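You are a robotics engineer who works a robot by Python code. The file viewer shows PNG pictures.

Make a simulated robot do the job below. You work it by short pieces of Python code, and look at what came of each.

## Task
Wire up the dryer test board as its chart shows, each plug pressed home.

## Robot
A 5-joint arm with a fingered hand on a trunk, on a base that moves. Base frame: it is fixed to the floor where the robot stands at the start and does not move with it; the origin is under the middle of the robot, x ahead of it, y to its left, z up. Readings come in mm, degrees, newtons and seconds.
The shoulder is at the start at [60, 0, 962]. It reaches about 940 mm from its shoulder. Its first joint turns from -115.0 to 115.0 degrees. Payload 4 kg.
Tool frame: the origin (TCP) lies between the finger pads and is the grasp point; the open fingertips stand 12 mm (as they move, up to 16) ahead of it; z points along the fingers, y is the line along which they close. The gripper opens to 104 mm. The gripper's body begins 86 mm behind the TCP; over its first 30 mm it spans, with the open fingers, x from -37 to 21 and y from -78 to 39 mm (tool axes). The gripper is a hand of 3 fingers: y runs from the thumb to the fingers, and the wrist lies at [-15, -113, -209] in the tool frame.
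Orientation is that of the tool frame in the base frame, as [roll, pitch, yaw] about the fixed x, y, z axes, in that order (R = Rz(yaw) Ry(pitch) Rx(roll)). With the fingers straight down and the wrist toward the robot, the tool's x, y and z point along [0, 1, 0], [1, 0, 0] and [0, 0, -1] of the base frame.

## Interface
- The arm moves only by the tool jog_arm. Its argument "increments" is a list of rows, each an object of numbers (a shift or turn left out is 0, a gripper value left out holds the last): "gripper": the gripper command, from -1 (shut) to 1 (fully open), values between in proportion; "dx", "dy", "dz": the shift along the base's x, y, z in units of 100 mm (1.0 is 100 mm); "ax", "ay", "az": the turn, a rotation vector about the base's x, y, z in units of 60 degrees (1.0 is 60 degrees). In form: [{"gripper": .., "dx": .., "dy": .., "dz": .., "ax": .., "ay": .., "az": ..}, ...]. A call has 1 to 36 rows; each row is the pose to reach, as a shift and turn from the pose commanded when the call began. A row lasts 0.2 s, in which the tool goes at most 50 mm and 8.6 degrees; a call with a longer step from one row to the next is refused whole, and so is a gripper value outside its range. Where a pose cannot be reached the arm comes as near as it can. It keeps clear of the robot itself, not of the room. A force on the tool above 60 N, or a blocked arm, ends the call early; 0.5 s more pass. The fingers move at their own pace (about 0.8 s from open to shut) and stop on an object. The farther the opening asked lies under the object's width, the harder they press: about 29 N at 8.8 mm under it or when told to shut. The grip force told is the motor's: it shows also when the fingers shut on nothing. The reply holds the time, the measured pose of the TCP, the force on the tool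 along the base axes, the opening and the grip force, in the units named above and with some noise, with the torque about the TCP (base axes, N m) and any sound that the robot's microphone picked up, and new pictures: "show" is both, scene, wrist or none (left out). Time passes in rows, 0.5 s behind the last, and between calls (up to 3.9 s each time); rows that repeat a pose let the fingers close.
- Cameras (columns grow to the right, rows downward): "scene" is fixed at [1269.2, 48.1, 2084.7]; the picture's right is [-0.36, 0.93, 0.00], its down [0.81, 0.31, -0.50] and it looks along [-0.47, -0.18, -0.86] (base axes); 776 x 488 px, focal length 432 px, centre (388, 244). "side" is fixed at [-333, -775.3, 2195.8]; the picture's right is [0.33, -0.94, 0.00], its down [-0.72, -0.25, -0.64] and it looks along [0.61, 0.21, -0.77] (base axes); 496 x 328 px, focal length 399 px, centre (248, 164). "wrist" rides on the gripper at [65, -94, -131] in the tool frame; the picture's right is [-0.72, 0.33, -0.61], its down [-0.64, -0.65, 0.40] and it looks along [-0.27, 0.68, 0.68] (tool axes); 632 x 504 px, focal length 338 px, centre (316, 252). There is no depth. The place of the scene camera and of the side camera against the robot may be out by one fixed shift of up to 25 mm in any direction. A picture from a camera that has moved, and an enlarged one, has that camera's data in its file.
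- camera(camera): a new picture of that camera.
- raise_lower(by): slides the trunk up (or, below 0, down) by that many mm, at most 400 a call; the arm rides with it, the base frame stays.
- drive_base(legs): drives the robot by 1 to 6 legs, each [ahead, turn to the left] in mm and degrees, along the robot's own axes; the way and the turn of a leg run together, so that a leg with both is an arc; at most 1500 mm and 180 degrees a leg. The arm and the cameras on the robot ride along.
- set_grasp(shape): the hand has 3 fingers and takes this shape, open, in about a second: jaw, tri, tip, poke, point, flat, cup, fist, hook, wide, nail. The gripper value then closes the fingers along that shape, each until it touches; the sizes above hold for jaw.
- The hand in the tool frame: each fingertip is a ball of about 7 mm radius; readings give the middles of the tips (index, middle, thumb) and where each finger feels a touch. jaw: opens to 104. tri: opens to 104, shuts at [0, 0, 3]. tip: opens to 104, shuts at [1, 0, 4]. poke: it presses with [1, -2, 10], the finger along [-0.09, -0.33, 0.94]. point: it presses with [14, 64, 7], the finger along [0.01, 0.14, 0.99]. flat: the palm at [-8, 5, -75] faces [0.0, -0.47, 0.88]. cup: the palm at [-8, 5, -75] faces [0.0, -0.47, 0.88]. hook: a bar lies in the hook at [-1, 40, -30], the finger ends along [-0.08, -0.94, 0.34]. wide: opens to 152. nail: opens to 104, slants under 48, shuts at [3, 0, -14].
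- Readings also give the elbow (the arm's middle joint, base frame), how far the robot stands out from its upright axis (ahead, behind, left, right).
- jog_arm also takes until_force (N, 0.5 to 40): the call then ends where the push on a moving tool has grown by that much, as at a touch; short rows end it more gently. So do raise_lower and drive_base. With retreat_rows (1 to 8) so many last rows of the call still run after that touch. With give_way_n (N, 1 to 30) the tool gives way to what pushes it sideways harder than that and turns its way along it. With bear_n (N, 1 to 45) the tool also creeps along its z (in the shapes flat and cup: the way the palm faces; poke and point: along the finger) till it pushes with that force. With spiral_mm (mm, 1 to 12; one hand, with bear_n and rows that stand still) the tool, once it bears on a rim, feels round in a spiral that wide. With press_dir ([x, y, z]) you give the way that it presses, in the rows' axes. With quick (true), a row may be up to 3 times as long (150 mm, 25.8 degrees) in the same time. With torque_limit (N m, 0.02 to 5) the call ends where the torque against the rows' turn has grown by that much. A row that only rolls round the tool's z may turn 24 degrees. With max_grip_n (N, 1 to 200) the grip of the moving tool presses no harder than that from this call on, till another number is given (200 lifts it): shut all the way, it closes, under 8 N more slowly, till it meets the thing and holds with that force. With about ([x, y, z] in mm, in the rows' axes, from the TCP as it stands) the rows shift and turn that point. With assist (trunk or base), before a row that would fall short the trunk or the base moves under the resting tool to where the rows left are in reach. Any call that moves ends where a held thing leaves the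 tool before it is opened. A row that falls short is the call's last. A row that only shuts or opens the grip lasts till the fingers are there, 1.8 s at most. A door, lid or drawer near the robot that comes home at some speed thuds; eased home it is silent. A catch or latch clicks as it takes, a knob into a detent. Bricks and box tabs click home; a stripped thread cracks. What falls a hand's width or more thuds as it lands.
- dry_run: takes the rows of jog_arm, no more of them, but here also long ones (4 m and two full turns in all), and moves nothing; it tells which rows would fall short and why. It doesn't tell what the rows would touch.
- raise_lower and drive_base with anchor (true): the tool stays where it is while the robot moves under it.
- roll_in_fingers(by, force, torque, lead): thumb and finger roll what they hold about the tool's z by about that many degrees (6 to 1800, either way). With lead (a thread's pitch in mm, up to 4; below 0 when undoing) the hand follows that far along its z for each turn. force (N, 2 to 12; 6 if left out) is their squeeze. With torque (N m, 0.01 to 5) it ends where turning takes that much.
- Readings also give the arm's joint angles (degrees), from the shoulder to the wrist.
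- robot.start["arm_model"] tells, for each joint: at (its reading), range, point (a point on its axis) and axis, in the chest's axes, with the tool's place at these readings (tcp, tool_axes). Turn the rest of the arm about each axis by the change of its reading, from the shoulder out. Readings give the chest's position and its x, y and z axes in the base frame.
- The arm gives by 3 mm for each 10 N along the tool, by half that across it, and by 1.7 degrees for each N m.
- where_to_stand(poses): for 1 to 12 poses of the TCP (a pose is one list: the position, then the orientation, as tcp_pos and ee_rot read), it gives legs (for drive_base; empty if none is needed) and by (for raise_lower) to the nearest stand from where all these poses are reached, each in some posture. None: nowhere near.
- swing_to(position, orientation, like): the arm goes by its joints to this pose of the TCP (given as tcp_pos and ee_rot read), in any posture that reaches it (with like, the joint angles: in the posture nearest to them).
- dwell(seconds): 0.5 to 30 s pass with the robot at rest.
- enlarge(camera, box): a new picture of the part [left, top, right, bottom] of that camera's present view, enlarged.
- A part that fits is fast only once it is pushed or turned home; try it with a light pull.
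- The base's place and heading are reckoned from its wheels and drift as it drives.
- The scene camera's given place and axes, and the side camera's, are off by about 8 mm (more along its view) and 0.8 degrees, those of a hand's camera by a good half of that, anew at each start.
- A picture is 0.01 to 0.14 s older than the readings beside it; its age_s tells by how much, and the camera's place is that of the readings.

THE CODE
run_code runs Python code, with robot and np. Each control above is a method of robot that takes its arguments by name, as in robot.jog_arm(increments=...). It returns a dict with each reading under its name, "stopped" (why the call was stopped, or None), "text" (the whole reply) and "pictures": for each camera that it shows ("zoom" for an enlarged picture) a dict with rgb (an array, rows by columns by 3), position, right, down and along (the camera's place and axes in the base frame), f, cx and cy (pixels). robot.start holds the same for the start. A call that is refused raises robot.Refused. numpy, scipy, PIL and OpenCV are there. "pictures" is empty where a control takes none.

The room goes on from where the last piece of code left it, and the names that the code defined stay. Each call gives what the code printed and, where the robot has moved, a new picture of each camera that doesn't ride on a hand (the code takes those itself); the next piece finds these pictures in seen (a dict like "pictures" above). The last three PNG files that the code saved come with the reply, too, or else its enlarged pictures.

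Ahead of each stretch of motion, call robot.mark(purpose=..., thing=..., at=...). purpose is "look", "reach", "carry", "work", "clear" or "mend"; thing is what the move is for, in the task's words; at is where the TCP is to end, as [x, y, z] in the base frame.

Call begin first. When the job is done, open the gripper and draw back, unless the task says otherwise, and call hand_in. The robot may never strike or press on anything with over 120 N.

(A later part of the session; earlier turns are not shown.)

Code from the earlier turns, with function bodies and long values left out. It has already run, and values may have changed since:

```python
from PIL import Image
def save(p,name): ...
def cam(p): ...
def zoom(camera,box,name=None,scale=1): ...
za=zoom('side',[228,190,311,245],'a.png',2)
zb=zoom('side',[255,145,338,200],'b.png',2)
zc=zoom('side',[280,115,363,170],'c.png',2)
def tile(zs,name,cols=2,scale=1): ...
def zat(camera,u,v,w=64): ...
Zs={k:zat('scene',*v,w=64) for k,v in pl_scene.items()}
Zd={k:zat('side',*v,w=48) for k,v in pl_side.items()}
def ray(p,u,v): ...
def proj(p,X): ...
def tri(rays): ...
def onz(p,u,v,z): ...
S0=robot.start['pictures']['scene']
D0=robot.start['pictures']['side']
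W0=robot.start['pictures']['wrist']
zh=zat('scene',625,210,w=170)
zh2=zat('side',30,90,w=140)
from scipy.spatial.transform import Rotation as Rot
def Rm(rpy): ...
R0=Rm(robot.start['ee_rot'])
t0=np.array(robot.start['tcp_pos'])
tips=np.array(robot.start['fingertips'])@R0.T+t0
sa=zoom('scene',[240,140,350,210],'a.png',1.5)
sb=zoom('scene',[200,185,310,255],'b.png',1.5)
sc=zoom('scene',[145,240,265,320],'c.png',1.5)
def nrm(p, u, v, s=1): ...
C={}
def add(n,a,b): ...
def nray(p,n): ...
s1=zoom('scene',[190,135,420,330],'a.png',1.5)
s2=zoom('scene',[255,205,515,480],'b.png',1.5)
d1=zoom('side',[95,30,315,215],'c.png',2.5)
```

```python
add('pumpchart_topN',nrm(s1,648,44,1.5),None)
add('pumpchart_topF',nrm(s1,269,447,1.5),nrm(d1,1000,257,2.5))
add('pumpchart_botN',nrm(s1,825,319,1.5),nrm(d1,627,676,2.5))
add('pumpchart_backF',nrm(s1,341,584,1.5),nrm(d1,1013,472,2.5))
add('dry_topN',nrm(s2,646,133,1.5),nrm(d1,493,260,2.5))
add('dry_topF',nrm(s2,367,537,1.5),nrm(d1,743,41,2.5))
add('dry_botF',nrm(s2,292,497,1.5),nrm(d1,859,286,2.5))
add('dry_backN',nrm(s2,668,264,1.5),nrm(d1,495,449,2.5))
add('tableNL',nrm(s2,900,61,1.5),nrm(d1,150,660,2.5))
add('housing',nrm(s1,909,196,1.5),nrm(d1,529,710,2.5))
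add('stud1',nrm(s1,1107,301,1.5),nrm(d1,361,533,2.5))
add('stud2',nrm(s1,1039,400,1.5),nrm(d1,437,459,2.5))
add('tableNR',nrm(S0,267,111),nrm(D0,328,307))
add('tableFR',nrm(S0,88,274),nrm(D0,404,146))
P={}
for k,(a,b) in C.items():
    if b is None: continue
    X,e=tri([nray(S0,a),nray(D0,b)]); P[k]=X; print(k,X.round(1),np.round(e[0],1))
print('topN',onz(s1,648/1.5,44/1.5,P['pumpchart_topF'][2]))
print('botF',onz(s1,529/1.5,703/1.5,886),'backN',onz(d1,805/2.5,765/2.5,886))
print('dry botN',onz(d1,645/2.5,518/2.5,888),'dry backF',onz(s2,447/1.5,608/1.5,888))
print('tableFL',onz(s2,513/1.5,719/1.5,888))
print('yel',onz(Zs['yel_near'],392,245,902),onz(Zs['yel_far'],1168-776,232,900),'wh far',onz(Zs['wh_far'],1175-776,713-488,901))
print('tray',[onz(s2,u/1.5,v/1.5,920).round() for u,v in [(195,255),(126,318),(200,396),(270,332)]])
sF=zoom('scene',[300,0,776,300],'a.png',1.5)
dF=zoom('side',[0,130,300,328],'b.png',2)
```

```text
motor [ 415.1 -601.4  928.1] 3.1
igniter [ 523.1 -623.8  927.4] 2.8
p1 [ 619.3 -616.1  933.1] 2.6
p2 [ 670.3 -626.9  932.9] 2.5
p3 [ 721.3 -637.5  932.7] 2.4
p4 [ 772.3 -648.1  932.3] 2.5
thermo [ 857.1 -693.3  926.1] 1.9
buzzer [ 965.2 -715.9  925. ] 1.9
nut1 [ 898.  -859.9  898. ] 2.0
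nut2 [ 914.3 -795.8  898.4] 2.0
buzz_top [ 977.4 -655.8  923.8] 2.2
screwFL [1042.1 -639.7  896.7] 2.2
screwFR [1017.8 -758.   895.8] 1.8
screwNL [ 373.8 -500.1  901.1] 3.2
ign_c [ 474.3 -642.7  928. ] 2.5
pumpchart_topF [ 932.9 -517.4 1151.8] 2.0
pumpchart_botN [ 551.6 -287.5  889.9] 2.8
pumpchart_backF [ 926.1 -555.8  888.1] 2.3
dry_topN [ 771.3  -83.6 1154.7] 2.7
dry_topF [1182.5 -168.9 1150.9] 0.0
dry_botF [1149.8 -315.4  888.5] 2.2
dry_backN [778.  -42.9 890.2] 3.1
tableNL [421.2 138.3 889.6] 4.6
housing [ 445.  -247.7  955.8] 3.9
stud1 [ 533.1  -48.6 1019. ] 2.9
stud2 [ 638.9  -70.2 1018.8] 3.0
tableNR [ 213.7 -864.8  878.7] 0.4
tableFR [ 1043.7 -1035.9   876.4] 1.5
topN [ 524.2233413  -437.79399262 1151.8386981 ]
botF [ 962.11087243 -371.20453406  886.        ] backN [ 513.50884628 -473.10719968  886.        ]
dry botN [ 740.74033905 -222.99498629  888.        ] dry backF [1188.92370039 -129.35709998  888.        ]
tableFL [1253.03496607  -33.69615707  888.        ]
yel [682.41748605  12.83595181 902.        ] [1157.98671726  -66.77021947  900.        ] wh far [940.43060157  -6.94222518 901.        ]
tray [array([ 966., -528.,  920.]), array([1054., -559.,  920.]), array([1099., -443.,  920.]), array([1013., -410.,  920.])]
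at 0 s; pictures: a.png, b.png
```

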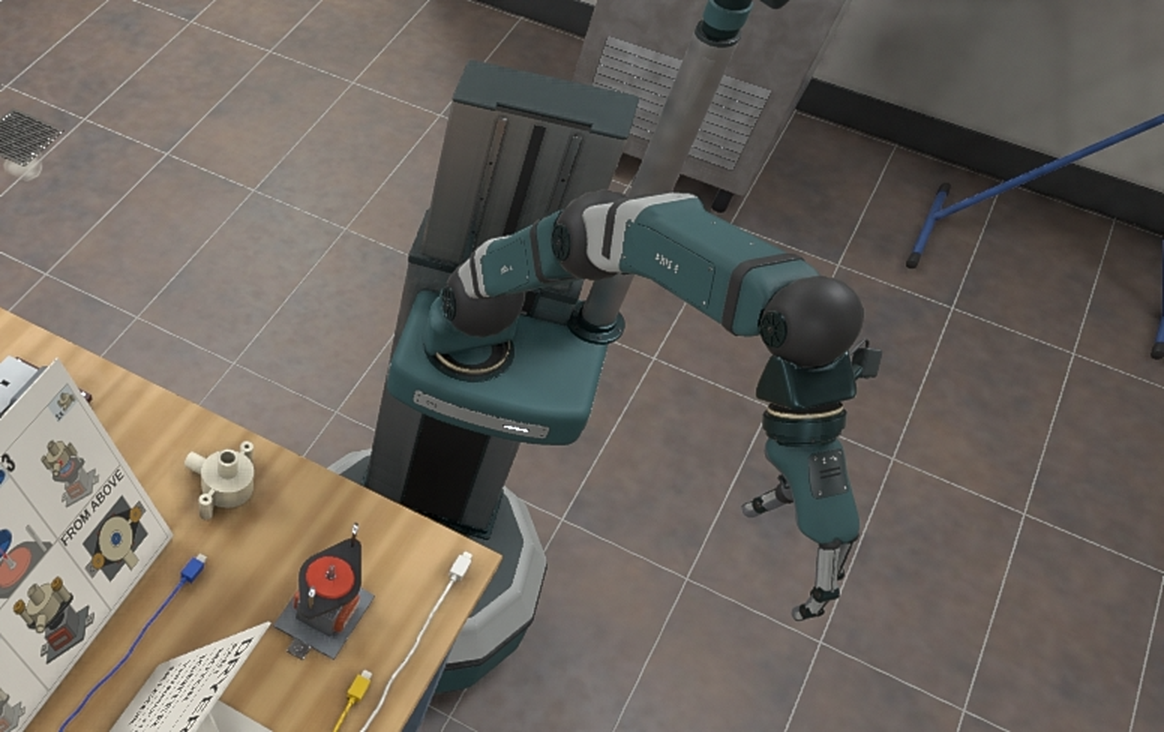

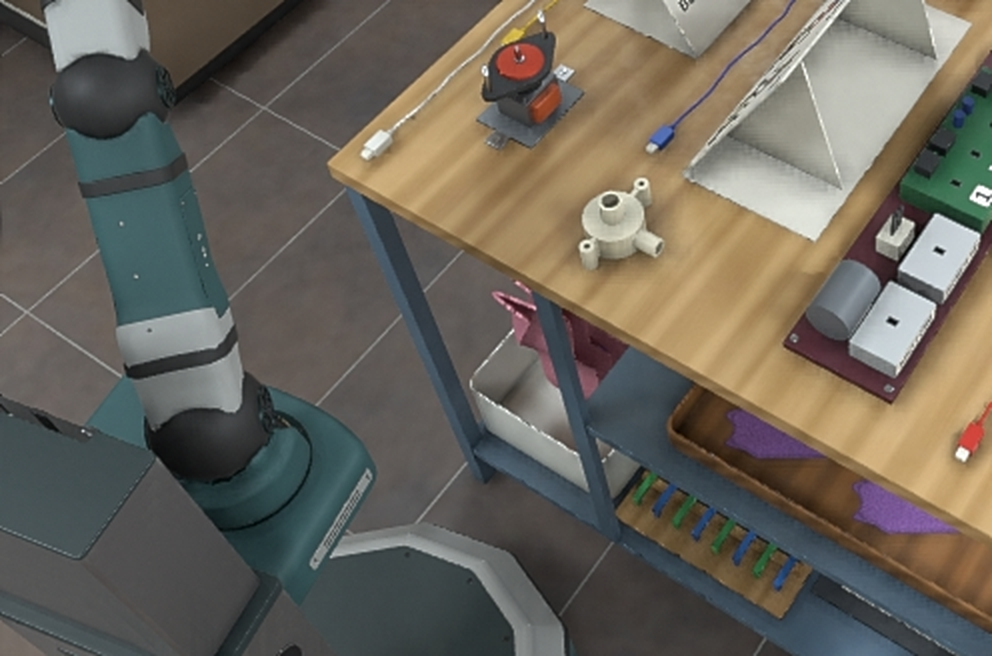

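```python
import cv2,time
ang=np.arctan2(*(P['buzzer']-P['motor'])[[1,0]]); print(np.degrees(ang))
U=np.array([np.cos(ang),np.sin(ang),0]);V=np.array([-np.sin(ang),np.cos(ang),0]);Z=np.array([0,0,1.])
O=np.array([213.7,-864.8,0]); RT=np.stack([U,V,Z],1)
toT=lambda X:(np.asarray(X)-O)@RT
toB=lambda X:np.asarray(X)@RT.T+O
for k in P: print(k,toT(P[k]).round(1))
print('robot',toT([0,0,0]))
def ortho(p,z,u0,u1,v0,v1,res):
    # picture: up = +u, left = +v
    us=np.arange(u1,u0,-res); vs=np.arange(v1,v0,-res)
    G=np.stack(np.meshgrid(us,vs,indexing='ij'),-1); G=np.concatenate([G,np.full(G.shape[:2]+(1,),z)],-1)
    X=toB(G); px=proj(p,X).astype(np.float32)
    bad=((X-p['position'])@p['along'])<=0; px[bad]=-1
    im=cv2.remap(np.asarray(p['rgb']).astype(np.uint8),px[...,0]-.5,px[...,1]-.5,cv2.INTER_LINEAR)
    return im,(lambda u,v:(int((v1-v)/res),int((u1-u)/res)))
for p,n in((S0,'a.png'),(D0,'b.png')):
    im,f=ortho(p,0,-1600,2200,-1600,2600,4)
    for u in range(-1500,2200,500):
        cv2.line(im,f(u,-1600),f(u,2600),(255,255,0),1); cv2.putText(im,str(u),f(u,2590),0,.5,(0,255,255),1)
    for v in range(-1500,2600,500):
        cv2.line(im,f(-1600,v),f(2200,v),(255,255,0),1); cv2.putText(im,str(v),f(-1550,v),0,.5,(0,255,255),1)
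    cv2.rectangle(im,f(0,0),f(850,1024),(255,0,0),2)
    c=toT([0,0,0]); cv2.circle(im,f(c[0],c[1]),int(326/4),(0,255,0),1); cv2.circle(im,f(c[0],c[1]),int(286/4),(0,255,0),1)
    Image.fromarray(im).save(n)
```

```text
-11.759708372455655
motor [143.5 298.9 928.1]
igniter [253.8 299.  927.4]
p1 [346.4 326.1 933.1]
p2 [398.5 326.  932.9]
p3 [450.6 326.  932.7]
p4 [502.7 326.  932.3]
thermo [594.9 299.1 926.1]
buzzer [705.4 298.9 925. ]
nut1 [668.9 144.2 898. ]
nut2 [671.8 210.3 898.4]
buzz_top [705.1 360.3 923.8]
screwFL [765.1 389.2 896.7]
screwFR [765.5 268.4 895.8]
screwNL [ 82.4 389.6 901.1]
ign_c [209.9 270.6 928. ]
pumpchart_topF [ 633.3  486.7 1151.8]
pumpchart_botN [213.1 634.1 889.9]
pumpchart_backF [634.5 447.7 888.1]
dry_topN [ 386.7  878.4 1154.7]
dry_topF [ 806.6  878.7 1150.9]
dry_botF [804.5 728.6 888.5]
dry_backN [384.9 919.6 890.2]
tableNL [  -1.3 1024.3  889.6]
housing [100.7 651.3 955.8]
stud1 [ 146.4  864.2 1019. ]
stud2 [ 254.3  864.6 1018.8]
tableNR [  0.   -0.  878.7]
tableFR [847.4   1.7 876.4]
robot [-385.46748826  803.09497912    0.        ]
at 0 s; pictures: a.png, b.png
```

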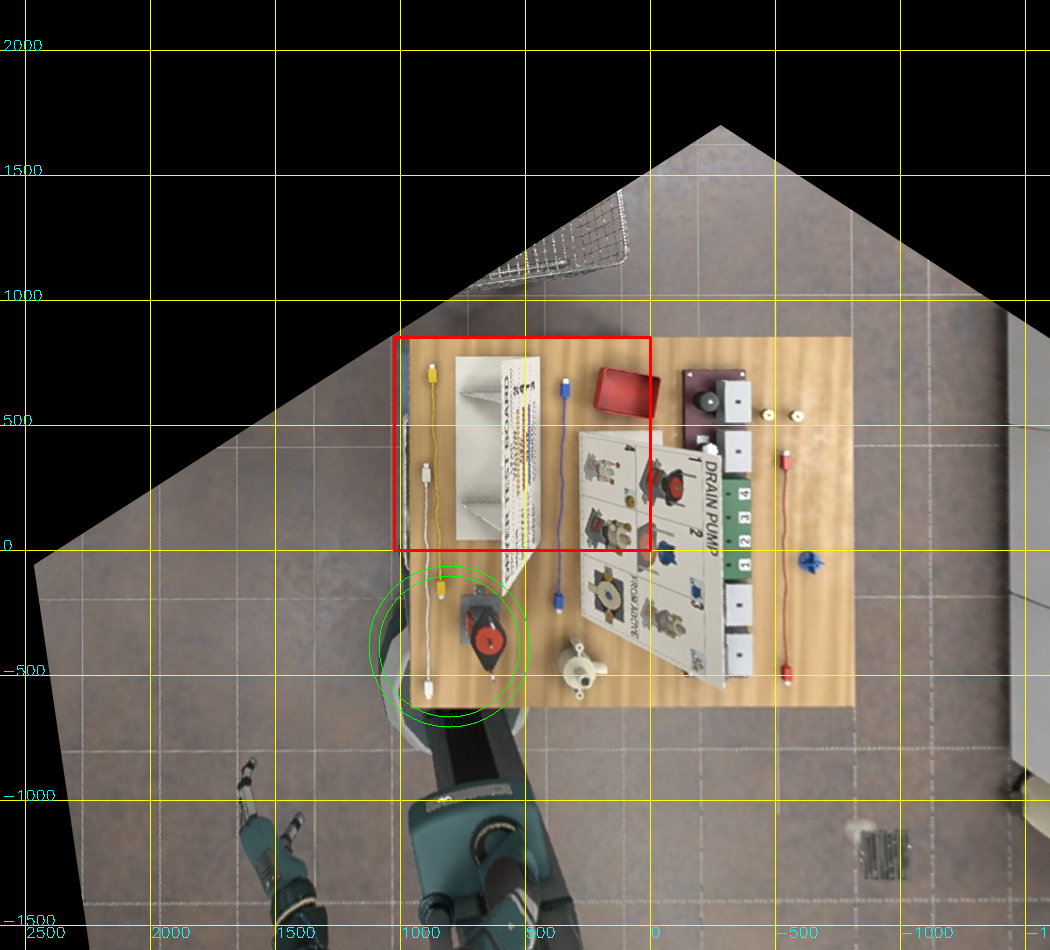

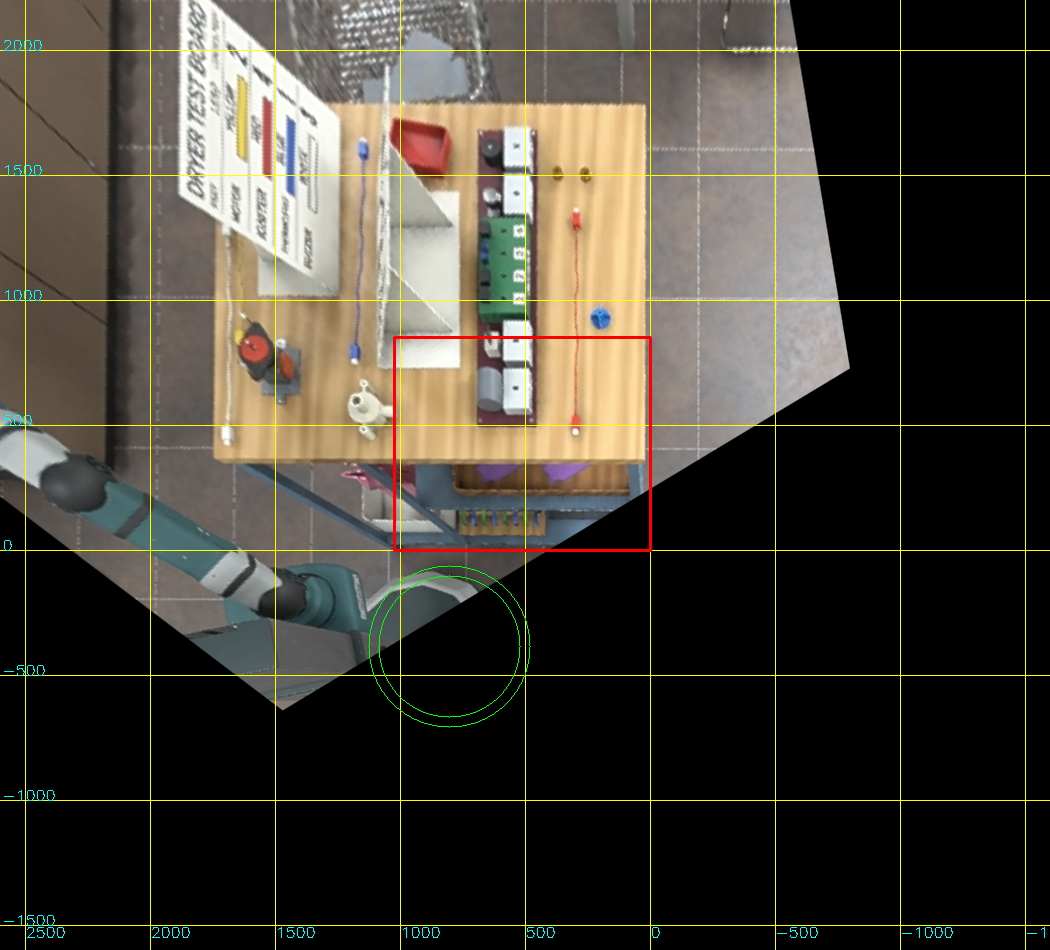

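```python
h1=zoom('scene',[596,190,660,262],'a.png',1.5); print(cam(h1),proj(h1,tips)*1.5)
h2=zoom('side',[25,68,65,104],'b.png',2); print(cam(h2),proj(h2,tips)*2)
h3=zoom('wrist',[380,400,540,504],'c.png',1.5); print(cam(h3))
```

```text
{'position': array([1269.2,   48.1, 2084.7]), 'right': array([-0.3564,  0.9343,  0.    ]), 'down': array([ 0.8068,  0.3078, -0.5043]), 'along': array([-0.4711, -0.1797, -0.8636]), 'f': 2926.2, 'cx': -1238.7, 'cy': 366.0, 'age_s': 0.03} [[602.45453382 649.28190411]
 [538.61163416 673.39374513]
 [335.08076813 246.03033201]]
{'position': array([-333. , -775.3, 2195.8]), 'right': array([ 0.331 , -0.9436,  0.    ]), 'down': array([-0.7231, -0.2536, -0.6425]), 'along': array([ 0.6063,  0.2127, -0.7662]), 'f': 3634.5, 'cx': 2097.6, 'cy': 874.7, 'age_s': 0.044} [[525.21317428 191.60289532]
 [608.23504755 176.37249541]
 [528.56188345 522.00342124]]
{'position': array([ 452.2,  366.3, 1334.4]), 'right': array([ 0.6756, -0.4099,  0.6129]), 'down': array([-0.1764, -0.8969, -0.4055]), 'along': array([ 0.7159,  0.1658, -0.6782]), 'f': 1334.6, 'cx': -252.8, 'cy': -491.4, 'age_s': 0.034}
at 0 s; pictures: a.png, b.png, c.png
```

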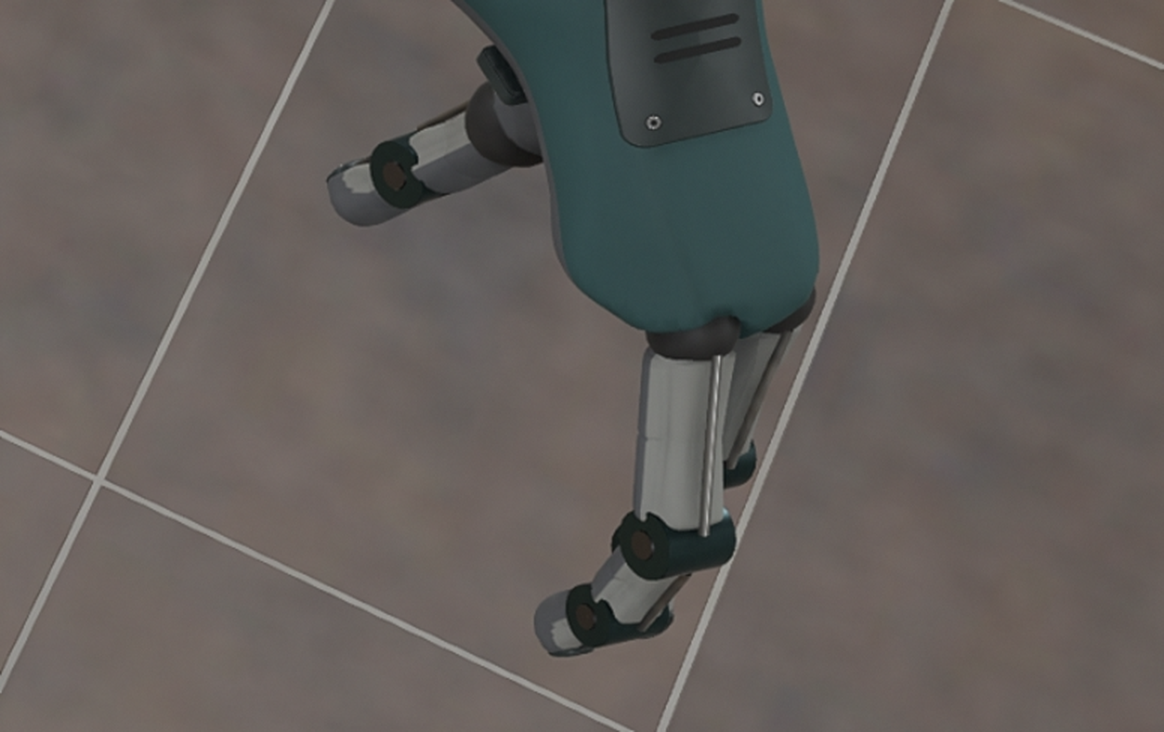

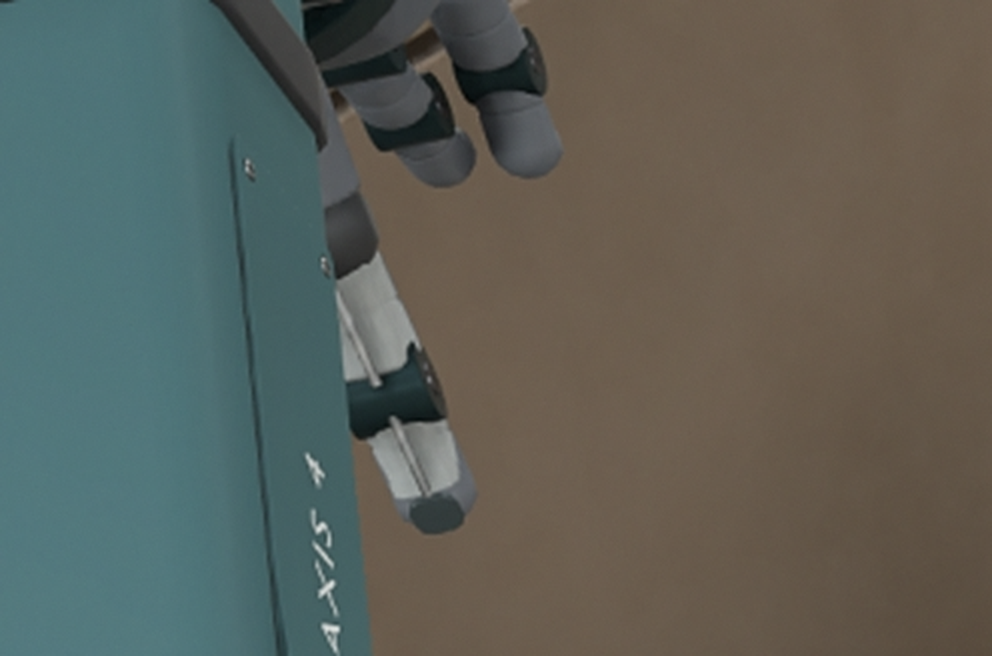

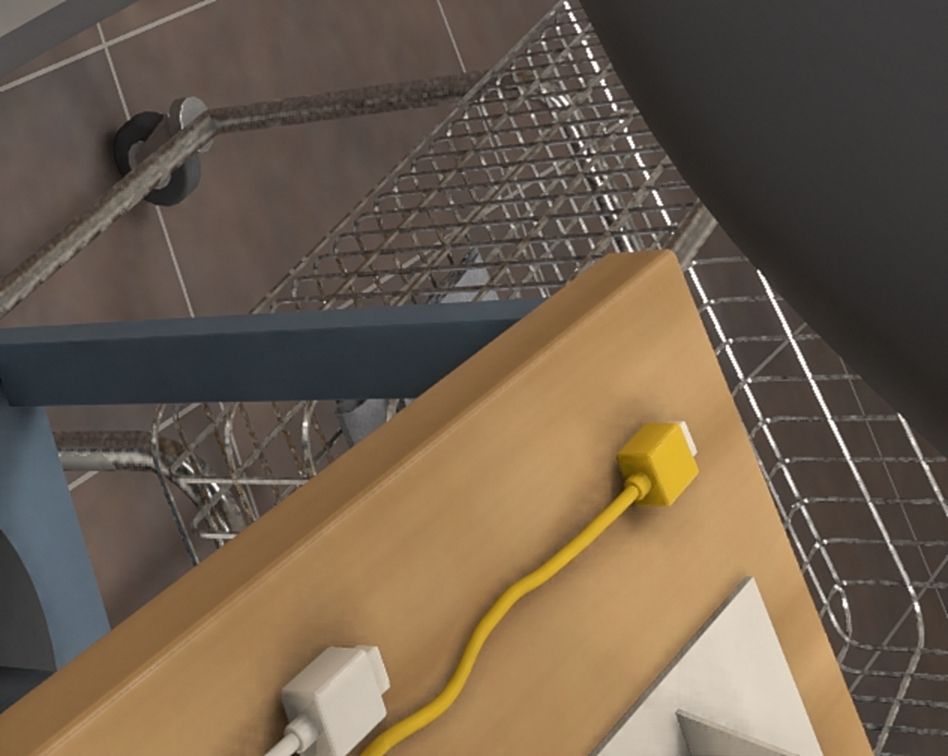

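```python
from scipy.optimize import least_squares
def camR(p):
    M=np.stack([p['right'],p['down'],p['along']],1).astype(float); u,s,vt=np.linalg.svd(M); return u@vt
obs=[] # (cam, landmark, normalised)
for k,(a,b) in C.items():
    if b is None: continue
    w=1.0 if not k.startswith('table') and not k.startswith('dry') and not k.startswith('pump') else 0.25
    if k in('tableNR','tableFR'): w=0.12
    obs+= [('scene',k,a,w),('side',k,b,w)]
for k,a,b in [('red_near',(380,228),(255,150)),('red_far',(1174-776,217),(747-496,155)),('blue_near',(385,727-488),(1250-992,148)),('blue_far',(1166-776,706-488),(251,492-328)),('wh_near',(396,730-488),(745-496,482-328))]:
    obs+=[('scene',k,nrm(Zs[k],*a),.5),('side',k,nrm(Zd[k],*b),.5)]
    P[k]=tri([ray(Zs[k],*a),ray(Zd[k],*b)])[0]
tipobs=[('scene',1,nrm(h1,566,624,1.5)),('scene',2,nrm(h1,362,192,1.5)),('side',0,nrm(h2,441,153,2)),('side',1,nrm(h2,528,144,2)),('side',2,nrm(h2,440,494,2))]
names=list(P)
groups=[['motor','igniter','thermo','buzzer','ign_c'],['p1','p2','p3','p4'],['screwFL','screwFR','screwNL'],['red_near','red_far','blue_near','blue_far','wh_near'],['tableNL','tableNR','tableFR'],['dry_topN','dry_topF']]
def unpack(x):
    cams={}
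    for i,(n,p) in enumerate((('scene',S0),('side',D0))):
        cams[n]=(p['position']+x[6*i:6*i+3]+x[12:15],Rot.from_rotvec(np.radians(x[6*i+3:6*i+6])).as_matrix()@camR(p))
    return cams,dict(zip(names,x[15:].reshape(-1,3)))
def pn(c,X):
    Y=(X-c[0])@c[1]; return Y[...,:2]/Y[...,2:]
def res(x):
    cams,L=unpack(x); r=[]
    for c,k,n,w in obs: r+=list((pn(cams[c],L[k])-n)/2e-4*w)
    for c,i,n in tipobs: r+=list((pn(cams[c],tips[i])-n)/1.2e-3)
    for g,s in zip(groups,(.2,.2,.5,.7,3,2)):
        z=np.array([L[k][2] for k in g]); r+=list((z-z.mean())/s)
    r+=list(x[0:3]/7)+list(x[6:9]/7)+list(x[3:6]/.5)+list(x[9:12]/.5)+list(x[12:15]/12)
    return np.array(r)
x0=np.concatenate([np.zeros(15)]+[P[k] for k in names])
s=least_squares(res,x0); cams,L=unpack(s.x); print(s.x[:15].round(2),s.cost)
ang=np.arctan2(*(L['buzzer']-L['motor'])[[1,0]]); print(np.degrees(ang))
U=np.array([np.cos(ang),np.sin(ang),0]);V=np.array([-np.sin(ang),np.cos(ang),0]); RT=np.stack([U,V,Z],1)
O=L['motor']-143.5*U-299*V; O[2]=0
for k in names: print(k,toT(L[k]).round(1))
print(O,toT([0,0,0]))
cov=np.linalg.inv(s.jac.T@s.jac); i=15+3*names.index('p2'); print(np.sqrt(np.diag(cov))[i:i+3])
```

```text
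[ 1.29  0.57  3.79 -0.24 -0.18 -0.09  0.44 -0.29 -7.03 -0.37 -0.47  0.09
  5.07  0.84 -9.52] 20.21240179354112
-11.714477579244035
motor [143.5 299.  923. ]
igniter [253.7 299.  923. ]
p1 [346.2 326.1 928.7]
p2 [398.3 325.9 928.7]
p3 [450.3 325.9 928.8]
p4 [502.4 325.9 928.7]
thermo [594.5 299.1 923.1]
buzzer [704.8 299.  923. ]
nut1 [668.3 144.7 896.9]
nut2 [671.3 210.5 896.9]
buzz_top [704.8 360.1 921.4]
screwFL [765.  388.9 894.6]
screwFR [764.9 268.6 894.6]
screwNL [ 82.9 389.4 894.9]
ign_c [209.8 270.7 923.1]
pumpchart_topF [ 632.   486.8 1147.1]
pumpchart_botN [213.8 633.4 882.6]
pumpchart_backF [634.6 447.2 884.7]
dry_topN [ 385.9  878.6 1145.6]
dry_topF [ 805.6  879.7 1144.9]
dry_botF [805.2 727.8 884.4]
dry_backN [386.2 918.8 881.9]
tableNL [3.0000e-01 1.0237e+03 8.7810e+02]
housing [101.1 650.8 947.5]
stud1 [ 146.5  864.  1009.2]
stud2 [ 254.5  864.3 1009.6]
tableNR [  0.9   1.  876.4]
tableFR [846.2   2.7 877.4]
red_near [ 79.5 166.9 893.6]
red_far [563.  165.1 892.9]
blue_near [245.7 687.2 893.3]
blue_far [727.7 669.7 893.5]
wh_near [ 53.2 985.2 893. ]
[ 224.15453218 -869.89052376    0.        ] [-396.10371738  806.26088997    0.        ]
[4.04761279 4.84719231 2.2108169 ]
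at 0 s; pictures: none, as the robot has not moved
```

```python
FIX={n:(toT(c[0]),RT.T@c[1]) for n,c in cams.items()}
LT={k:toT(L[k]) for k in names}
class Cam:
    def __init__(s,pos,R,p):
        s.pos=np.array(pos,float);s.R=R;s.f=p['f'];s.cx=p['cx'];s.cy=p['cy'];s.rgb=np.asarray(p['rgb']).astype(np.uint8)
    def proj(s,X):
        Y=(np.asarray(X,float)-s.pos)@s.R; return np.stack([s.cx+s.f*Y[...,0]/Y[...,2],s.cy+s.f*Y[...,1]/Y[...,2]],-1)
    def ray(s,u,v):
        d=s.R@np.array([(u-s.cx)/s.f,(v-s.cy)/s.f,1]); return s.pos,d/np.linalg.norm(d)
    def onz(s,u,v,z):
        o,d=s.ray(u,v); return o+d*(z-o[2])/d[2]
def fcam(n,p): return Cam(*FIX[n],p)
def zfix(n,X,w=None):
    c=fcam(n,robot.start['pictures'][n]); u,v=c.proj(X)
    return fcam(n,zat(n,u,v,w or {'scene':64,'side':42}[n]))
def rect(c,z,ctr,half,res=0.1):
    us=np.arange(ctr[0]+half,ctr[0]-half,-res); vs=np.arange(ctr[1]+half,ctr[1]-half,-res)
    G=np.stack(np.meshgrid(us,vs,indexing='ij'),-1); G=np.concatenate([G,np.full(G.shape[:2]+(1,),z)],-1)
    px=c.proj(G).astype(np.float32)
    return cv2.remap(c.rgb,px[...,0]-.5,px[...,1]-.5,cv2.INTER_CUBIC)
def grid(ims,name,cols):
    h=max(i.shape[0] for i in ims);w=max(i.shape[1] for i in ims);rows=(len(ims)+cols-1)//cols
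    T=np.zeros((h*rows,w*cols,3),np.uint8)
    for i,im in enumerate(ims): T[(i//cols)*h:(i//cols)*h+im.shape[0],(i%cols)*w:(i%cols)*w+im.shape[1]]=im
    Image.fromarray(T).save(name)
ims=[]
for k in ['motor','p2','p4','buzzer']:
    for n in ['scene','side']:
        c=zfix(n,LT[k]); ims.append(rect(c,LT[k][2],LT[k],15,0.1))
grid(ims,'a.png',4)
ims=[]
for k,X in [('yel_far',[761,972,893]),('blue_far',LT['blue_far']),('red_near',LT['red_near'])]:
    c=zfix('scene',X); ims.append(rect(c,893,X,30,0.12))
for k in ['red_near','red_far','blue_near']:
    c=zfix('side',LT[k]); ims.append(rect(c,893,LT[k],30,0.12))
grid(ims,'b.png',3)
```

```text
at 0 s; pictures: a.png, b.png
```

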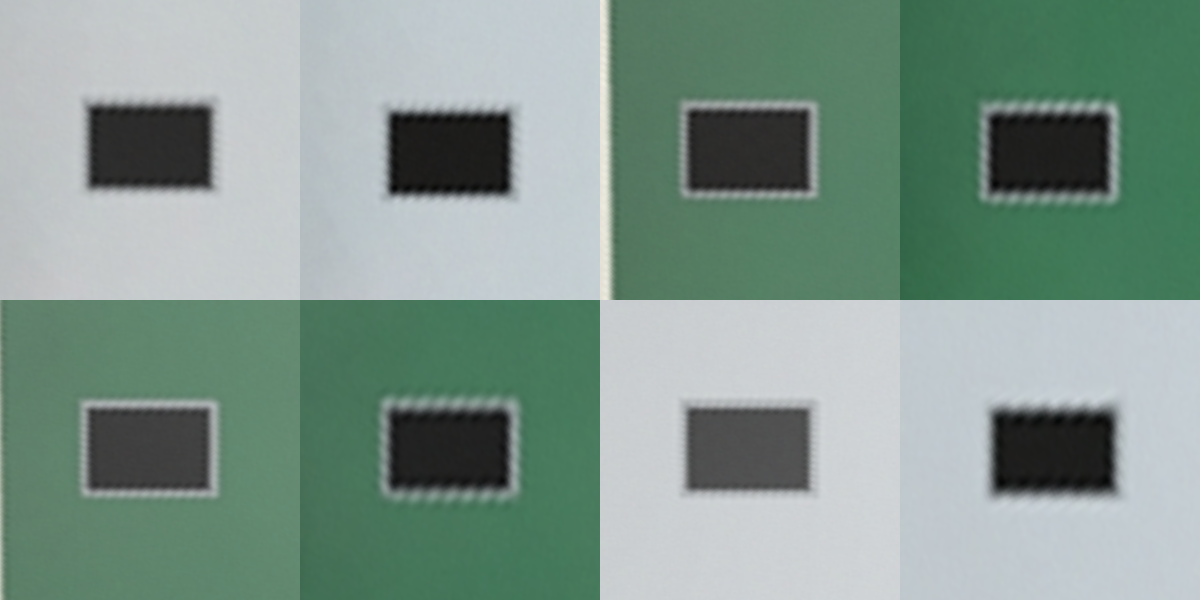

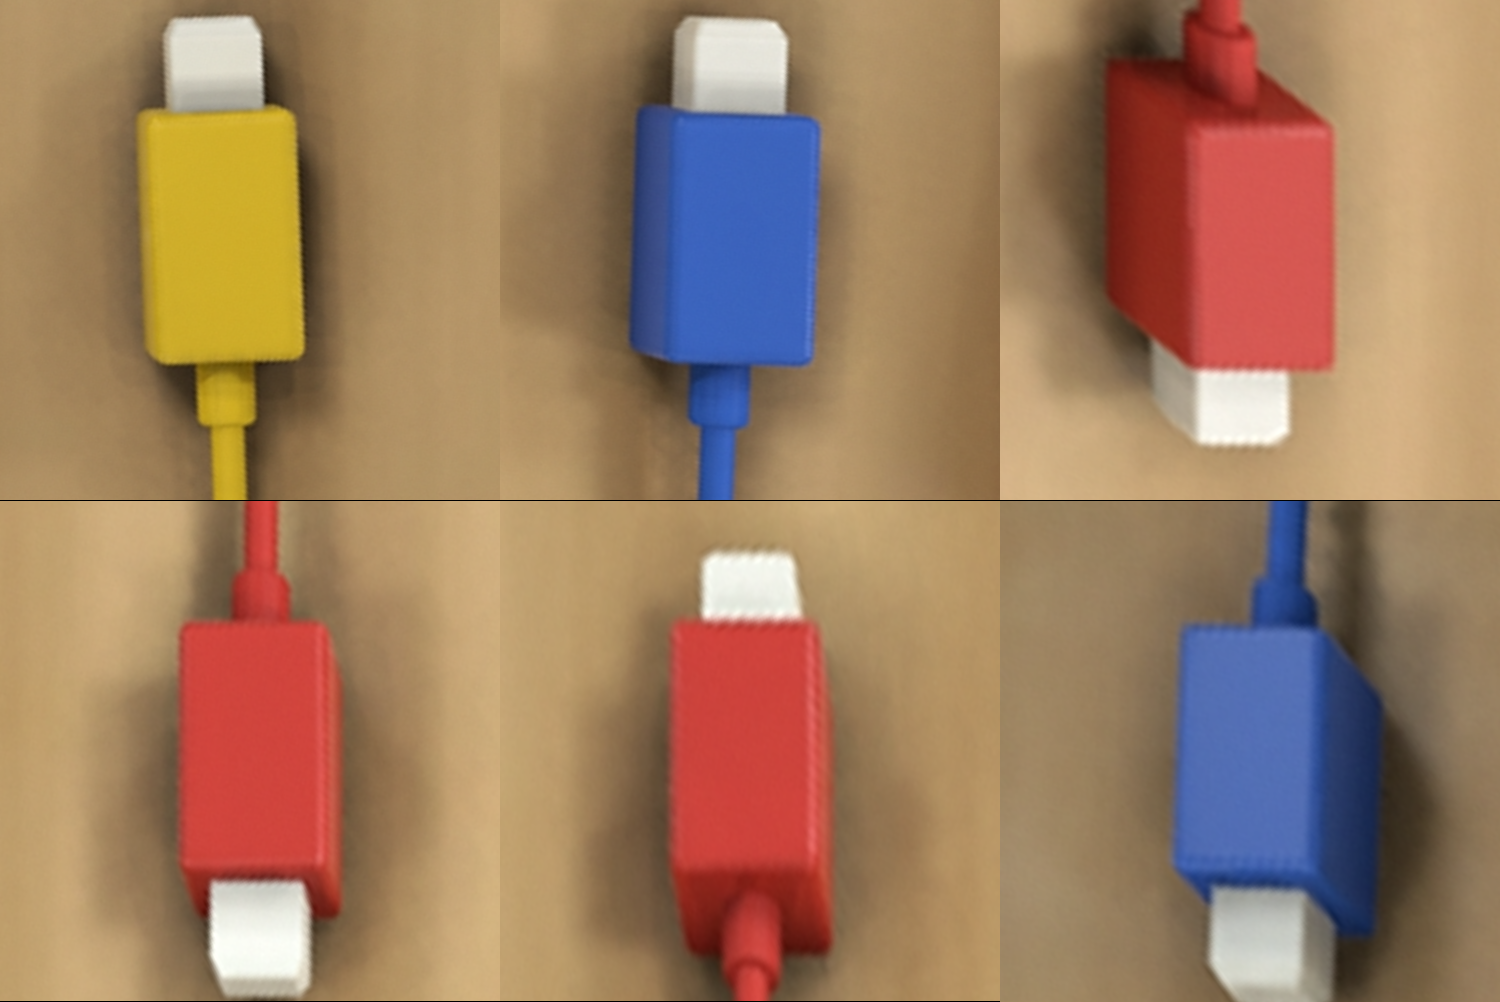

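```python
robot.mark(purpose='reach',thing='red lead plug',at=[float(a) for a in L['red_near']])
r=robot.set_grasp(shape='tip'); print(r['text']); last=r
h1=zoom('scene',[590,170,670,262],'a.png',1.5)
w=robot.camera(camera='wrist'); print(w.keys()); save(w['pictures']['wrist'],'b.png')
h2=zoom('side',[15,58,75,110],'c.png',2)
```

```text
time: 0.9
tcp_pos: [565.1, 365.8, 1202.1]
ee_rot: [180.0, 0.0, 124.4]
wrist_force: [-0.3, 1.0, -0.5]
moment: [-0.02, -0.02, 0.0]
grip_width: 103.4
finger_force: 0.1
shape: tip
fingertips: [[0.4, 58.8, 2.6], [-8.6, -2.7, -41.6], [-0.6, -59.0, 1.9]]
joint angles: [-34.6, 28.9, 0.0, 38.4, 0.0, 75.7, 0.2]
elbow: [221.0, 115.5, 1239.9]
trunk travel left (down, up): [-475.0, 515.0]
robot x, y, heading: [0.5, 1.3, -0.3]
stands out: [623.0, 286.0, 410.0, 326.0]
chest position: [0.1, 0.6, 962.7]
chest axes: [[1.0, 0.0, 0.0], [0.0, 1.0, -0.0002], [0.0, 0.0002, 1.0]]
dict_keys(['stopped', 'text', 'taken', 'pictures'])
at 1 s; pictures: scene, side, a.png, b.png, c.png
```

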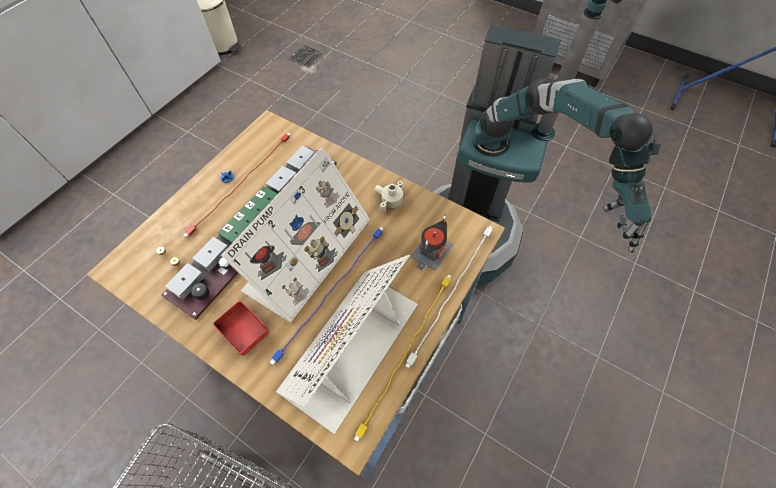

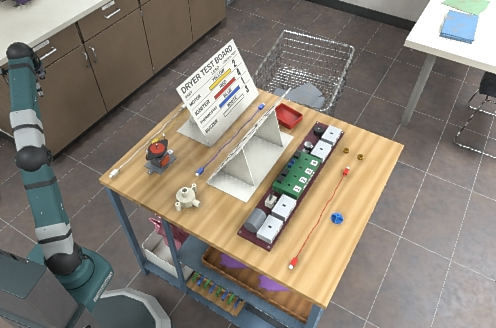

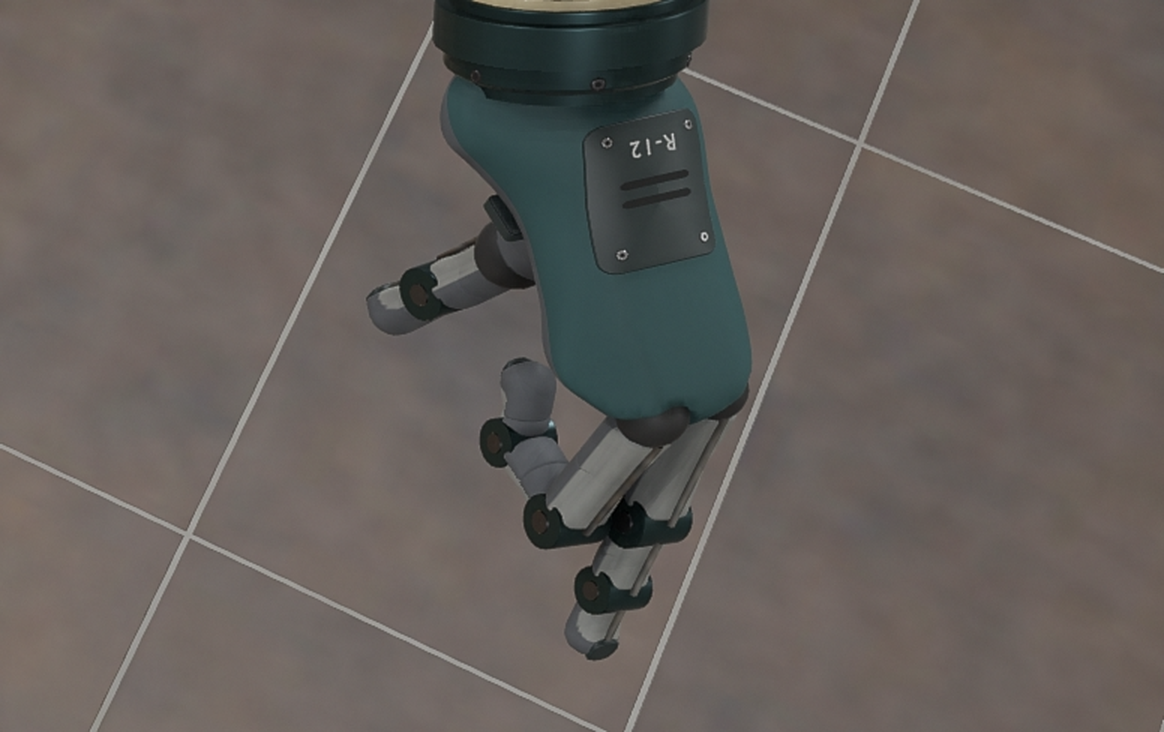

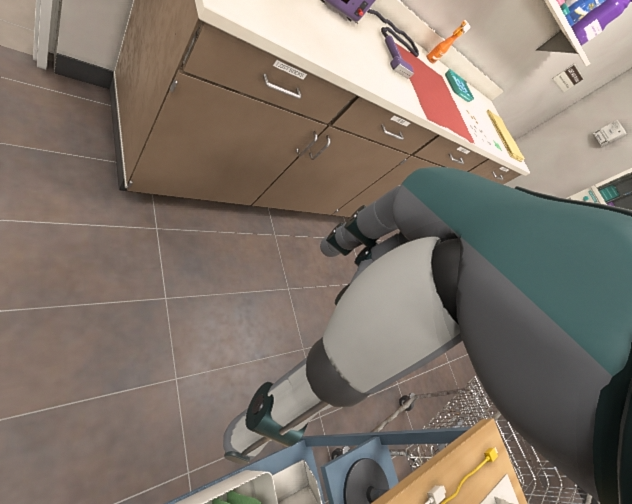

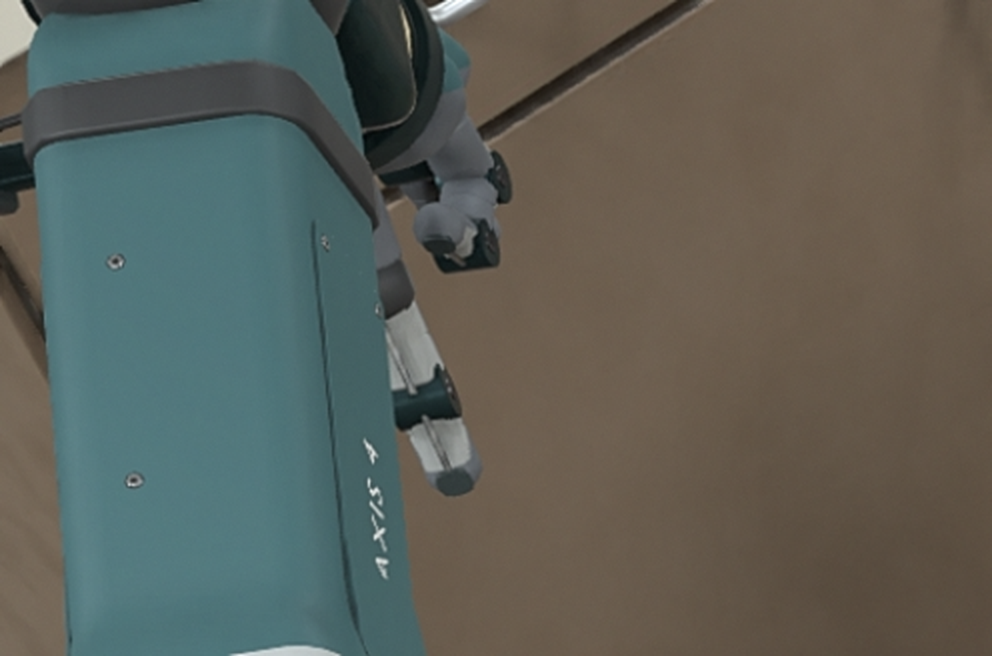

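```python
AM=robot.start['arm_model']; JI=[0,1,3,5,6]
q0=np.array(AM['at'])[JI]; JP=np.array(AM['point'])[JI]; JA=np.array(AM['axis'])[JI]; JA/=np.linalg.norm(JA,axis=1)[:,None]
TA=np.array(AM['tool_axes']).T; u_,s_,vt_=np.linalg.svd(TA); TA=u_@vt_
def rv(v): return Rot.from_rotvec(np.radians(v)).as_matrix()
def Rz(a): return rv([0,0,a])
def angle(R): return np.degrees(np.linalg.norm(Rot.from_matrix(R).as_rotvec()))
# tool-frame constants
A_T=TA.T@JA[4]; W_T=TA.T@(JP[3]-np.array(AM['tcp'])); print('roll axis',A_T,'wrist',W_T)
A_T=np.array([0,np.sin(np.radians(37)),np.cos(np.radians(37))]); W_T=np.array([-15.,-113,-209])
def Rhand(psi,beta,rho):
    # psi heading, beta angle of roll axis from straight up, rho roll
    Rdown=np.array([[0,1,0],[1,0,0],[0,0,-1.]]).T   # beta=143, rho=0
    return Rz(psi)@rv([0,beta-143,0])@Rdown@rv(A_T*rho)
def hand_angles(R,psi=None):
    a=R@A_T
    if psi is None: psi=np.degrees(np.arctan2(a[1],a[0]))
    al=Rz(-psi)@a; beta=np.degrees(np.arctan2(al[0],al[2]))%360
    rho=np.degrees(Rot.from_matrix(Rhand(psi,beta,0).T@R).as_rotvec())@A_T
    return psi,beta,rho
def pose5(sh,p,beta,rho):
    # reachable orientation with the TCP at p, shoulder at sh
    off=Rhand(0,beta,rho)@(-W_T); d=np.asarray(p)[:2]-sh[:2]
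    psi=np.degrees(np.arctan2(d[1],d[0])-np.arcsin(off[1]/np.linalg.norm(d)))
    return Rhand(psi,beta,rho),psi
L1,L2=341.4,356.6
def joints(sh,hd,p,beta,rho):
    R,psi=pose5(sh,p,beta,rho); W=np.asarray(p)+R@W_T
    r=(W-sh)[:2]@np.array([np.cos(np.radians(psi)),np.sin(np.radians(psi))]); h=W[2]-sh[2]; D=np.hypot(r,h)
    c=(D*D-L1*L1-L2*L2)/(2*L1*L2)
    if abs(c)>1: return None,D,None
    e=np.degrees(np.arccos(c)); s=np.degrees(np.arctan2(r,h))-np.degrees(np.arctan2(L2*np.sin(np.radians(e)),L1+L2*c))
    q2=s-6.25; q3=e+12.3
    el=sh+L1*np.array([np.sin(np.radians(s))*np.cos(np.radians(psi)),np.sin(np.radians(s))*np.sin(np.radians(psi)),np.cos(np.radians(s))])
    return np.array([-((psi-hd+180)%360-180),q2,q3,beta-q2-q3,rho]),D,el
# map from reported frame to table frame: X_T = MR@X + Mt
MR=RT.T.copy(); Mt=-RT.T@O
def state(r=None):
    r=r or last
    p=MR@np.array(r['tcp_pos'])+Mt; R=MR@Rm(r['ee_rot'])
    ca=np.array(r['chest axes']).T; ch=np.array(r['chest position'])
    sh=MR@(ch+ca@np.array([60,0,0]))+Mt; x=MR@ca[:,0]; hd=np.degrees(np.arctan2(x[1],x[0]))
    base=(MR@ch+Mt)[:2]
    d=(p+R@W_T-sh); psi=np.degrees(np.arctan2(d[1],d[0]))
    _,beta,rho=hand_angles(R,psi)
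    return dict(p=p,R=R,sh=sh,hd=hd,base=base,psi=psi,beta=beta,rho=rho)
st=state(); print(st); print(joints(st['sh'],st['hd'],st['p'],st['beta'],st['rho']))
ZT=881.0
def Rpick(tdeg,phi=45):
    t=np.array([np.cos(np.radians(tdeg)),np.sin(np.radians(tdeg)),0]); s,c=np.sin(np.radians(phi)),np.cos(np.radians(phi))
    z=t*s-Z*c; x=t*c+Z*s; return np.stack([x,np.cross(z,x),z],1)
def Rins(th=45):
    s,c=np.sin(np.radians(th)),np.cos(np.radians(th))
    z=np.array([s,0,-c]); y=np.array([0,1.,0]); return np.stack([np.cross(y,z),y,z],1)
def stand(p,R,d,hd):
    psi,beta,rho=hand_angles(R); W=np.asarray(p)+R@W_T
    sh=W[:2]-d*np.array([np.cos(np.radians(psi)),np.sin(np.radians(psi))])
    return sh-60*np.array([np.cos(np.radians(hd)),np.sin(np.radians(hd))]),sh,(psi,beta,rho),W
print(stand([82,167,891],Rpick(180),560,45))
for k in ['motor','igniter','p1','p4','thermo','buzzer']:
    b,sh,a,W=stand(LT[k]+[0,0,20],Rins(),670,50); print(k,b.round(),np.round(a,1),W.round(),joints(np.array([*sh,1080]),50,LT[k]+[0,0,20],a[1],a[2])[0].round())
# check roll sign
Rt=MR.T@pose5(st['sh'],st['p'],st['beta'],st['rho']+30)[0]; Rc=Rm(last['ee_rot'])
v=np.degrees(Rot.from_matrix(Rt@Rc.T).as_rotvec())/60
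print(robot.dry_run(increments=[dict(ax=v[0],ay=v[1],az=v[2])])['text'])
print(robot.dry_run(increments=[dict(az=0.1)])['text'])
print(robot.dry_run(increments=[dict(az=0.03)])['text'])
```

```text
roll axis [-2.12959148e-05  6.01804982e-01  7.98643076e-01] wrist [ -15.01028088 -113.46531187 -209.25241807]
{'p': array([  82.9560185, 1279.1767593, 1202.1      ]), 'R': array([[-7.20726298e-01,  6.93219736e-01,  8.48949331e-17],
       [ 6.93219736e-01,  7.20726298e-01,  8.82635154e-17],
       [-6.16297582e-33,  1.22464680e-16, -1.00000000e+00]]), 'sh': array([-337.37732873,  819.05077959,  962.7       ]), 'hd': np.float64(11.714477579244035), 'base': array([-396.12762106,  806.86869637]), 'psi': np.float64(46.229416832256355), 'beta': np.float64(143.00005541099193), 'rho': np.float64(0.0917946024022924)}
(array([-34.48885642,  28.76221328,  39.0408755 ,  75.19696663,
         0.0917946 ]), np.float64(679.0900307323059), array([-201.80951731,  960.43605394, 1242.31676041]))
(array([ 581.15993797, -396.79147883]), array([ 623.58634484, -354.36507196]), (np.float64(133.17867640125502), np.float64(124.38289047353629), np.float64(58.95983913020287)), array([ 240.39191899,   54.        , 1028.17871555]))
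motor [-491. -349.] [ 46.8 124.4 -59. ] [   6.  186. 1101.] [  3.  65.  45.  14. -59.]
igniter [-381. -349.] [ 46.8 124.4 -59. ] [ 117.  186. 1101.] [  3.  65.  45.  14. -59.]
p1 [-288. -321.] [ 46.8 124.4 -59. ] [ 209.  213. 1107.] [  3.  65.  45.  15. -59.]
p4 [-132. -322.] [ 46.8 124.4 -59. ] [ 365.  213. 1107.] [  3.  65.  45.  15. -59.]
thermo [ -40. -348.] [ 46.8 124.4 -59. ] [ 457.  186. 1101.] [  3.  65.  45.  14. -59.]
buzzer [  71. -349.] [ 46.8 124.4 -59. ] [ 568.  186. 1101.] [  3.  65.  45.  14. -59.]
every row is in reach
fingertips at the last pose, as now bent (base frame): [[621.0, 378.0, 1197.0], [568.0, 345.0, 1240.0], [506.0, 357.0, 1205.0]]
would fall short: row 1 (row 1: the arm is stretched; short by 2.0 mm and 4.0 degrees; no clear posture reaches the last pose from here; it does with the base 100.0 mm ahead and 0.0 to the left; with assist the robot looks for a place from which the rows are in reach)
fingertips at the last pose, as now bent (base frame): [[608.0, 405.0, 1200.0], [568.0, 357.0, 1245.0], [520.0, 328.0, 1201.0]]
every row is in reach
fingertips at the last pose, as now bent (base frame): [[611.0, 401.0, 1200.0], [568.0, 357.0, 1245.0], [517.0, 331.0, 1201.0]]
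at 1 s; pictures: scene, side
```

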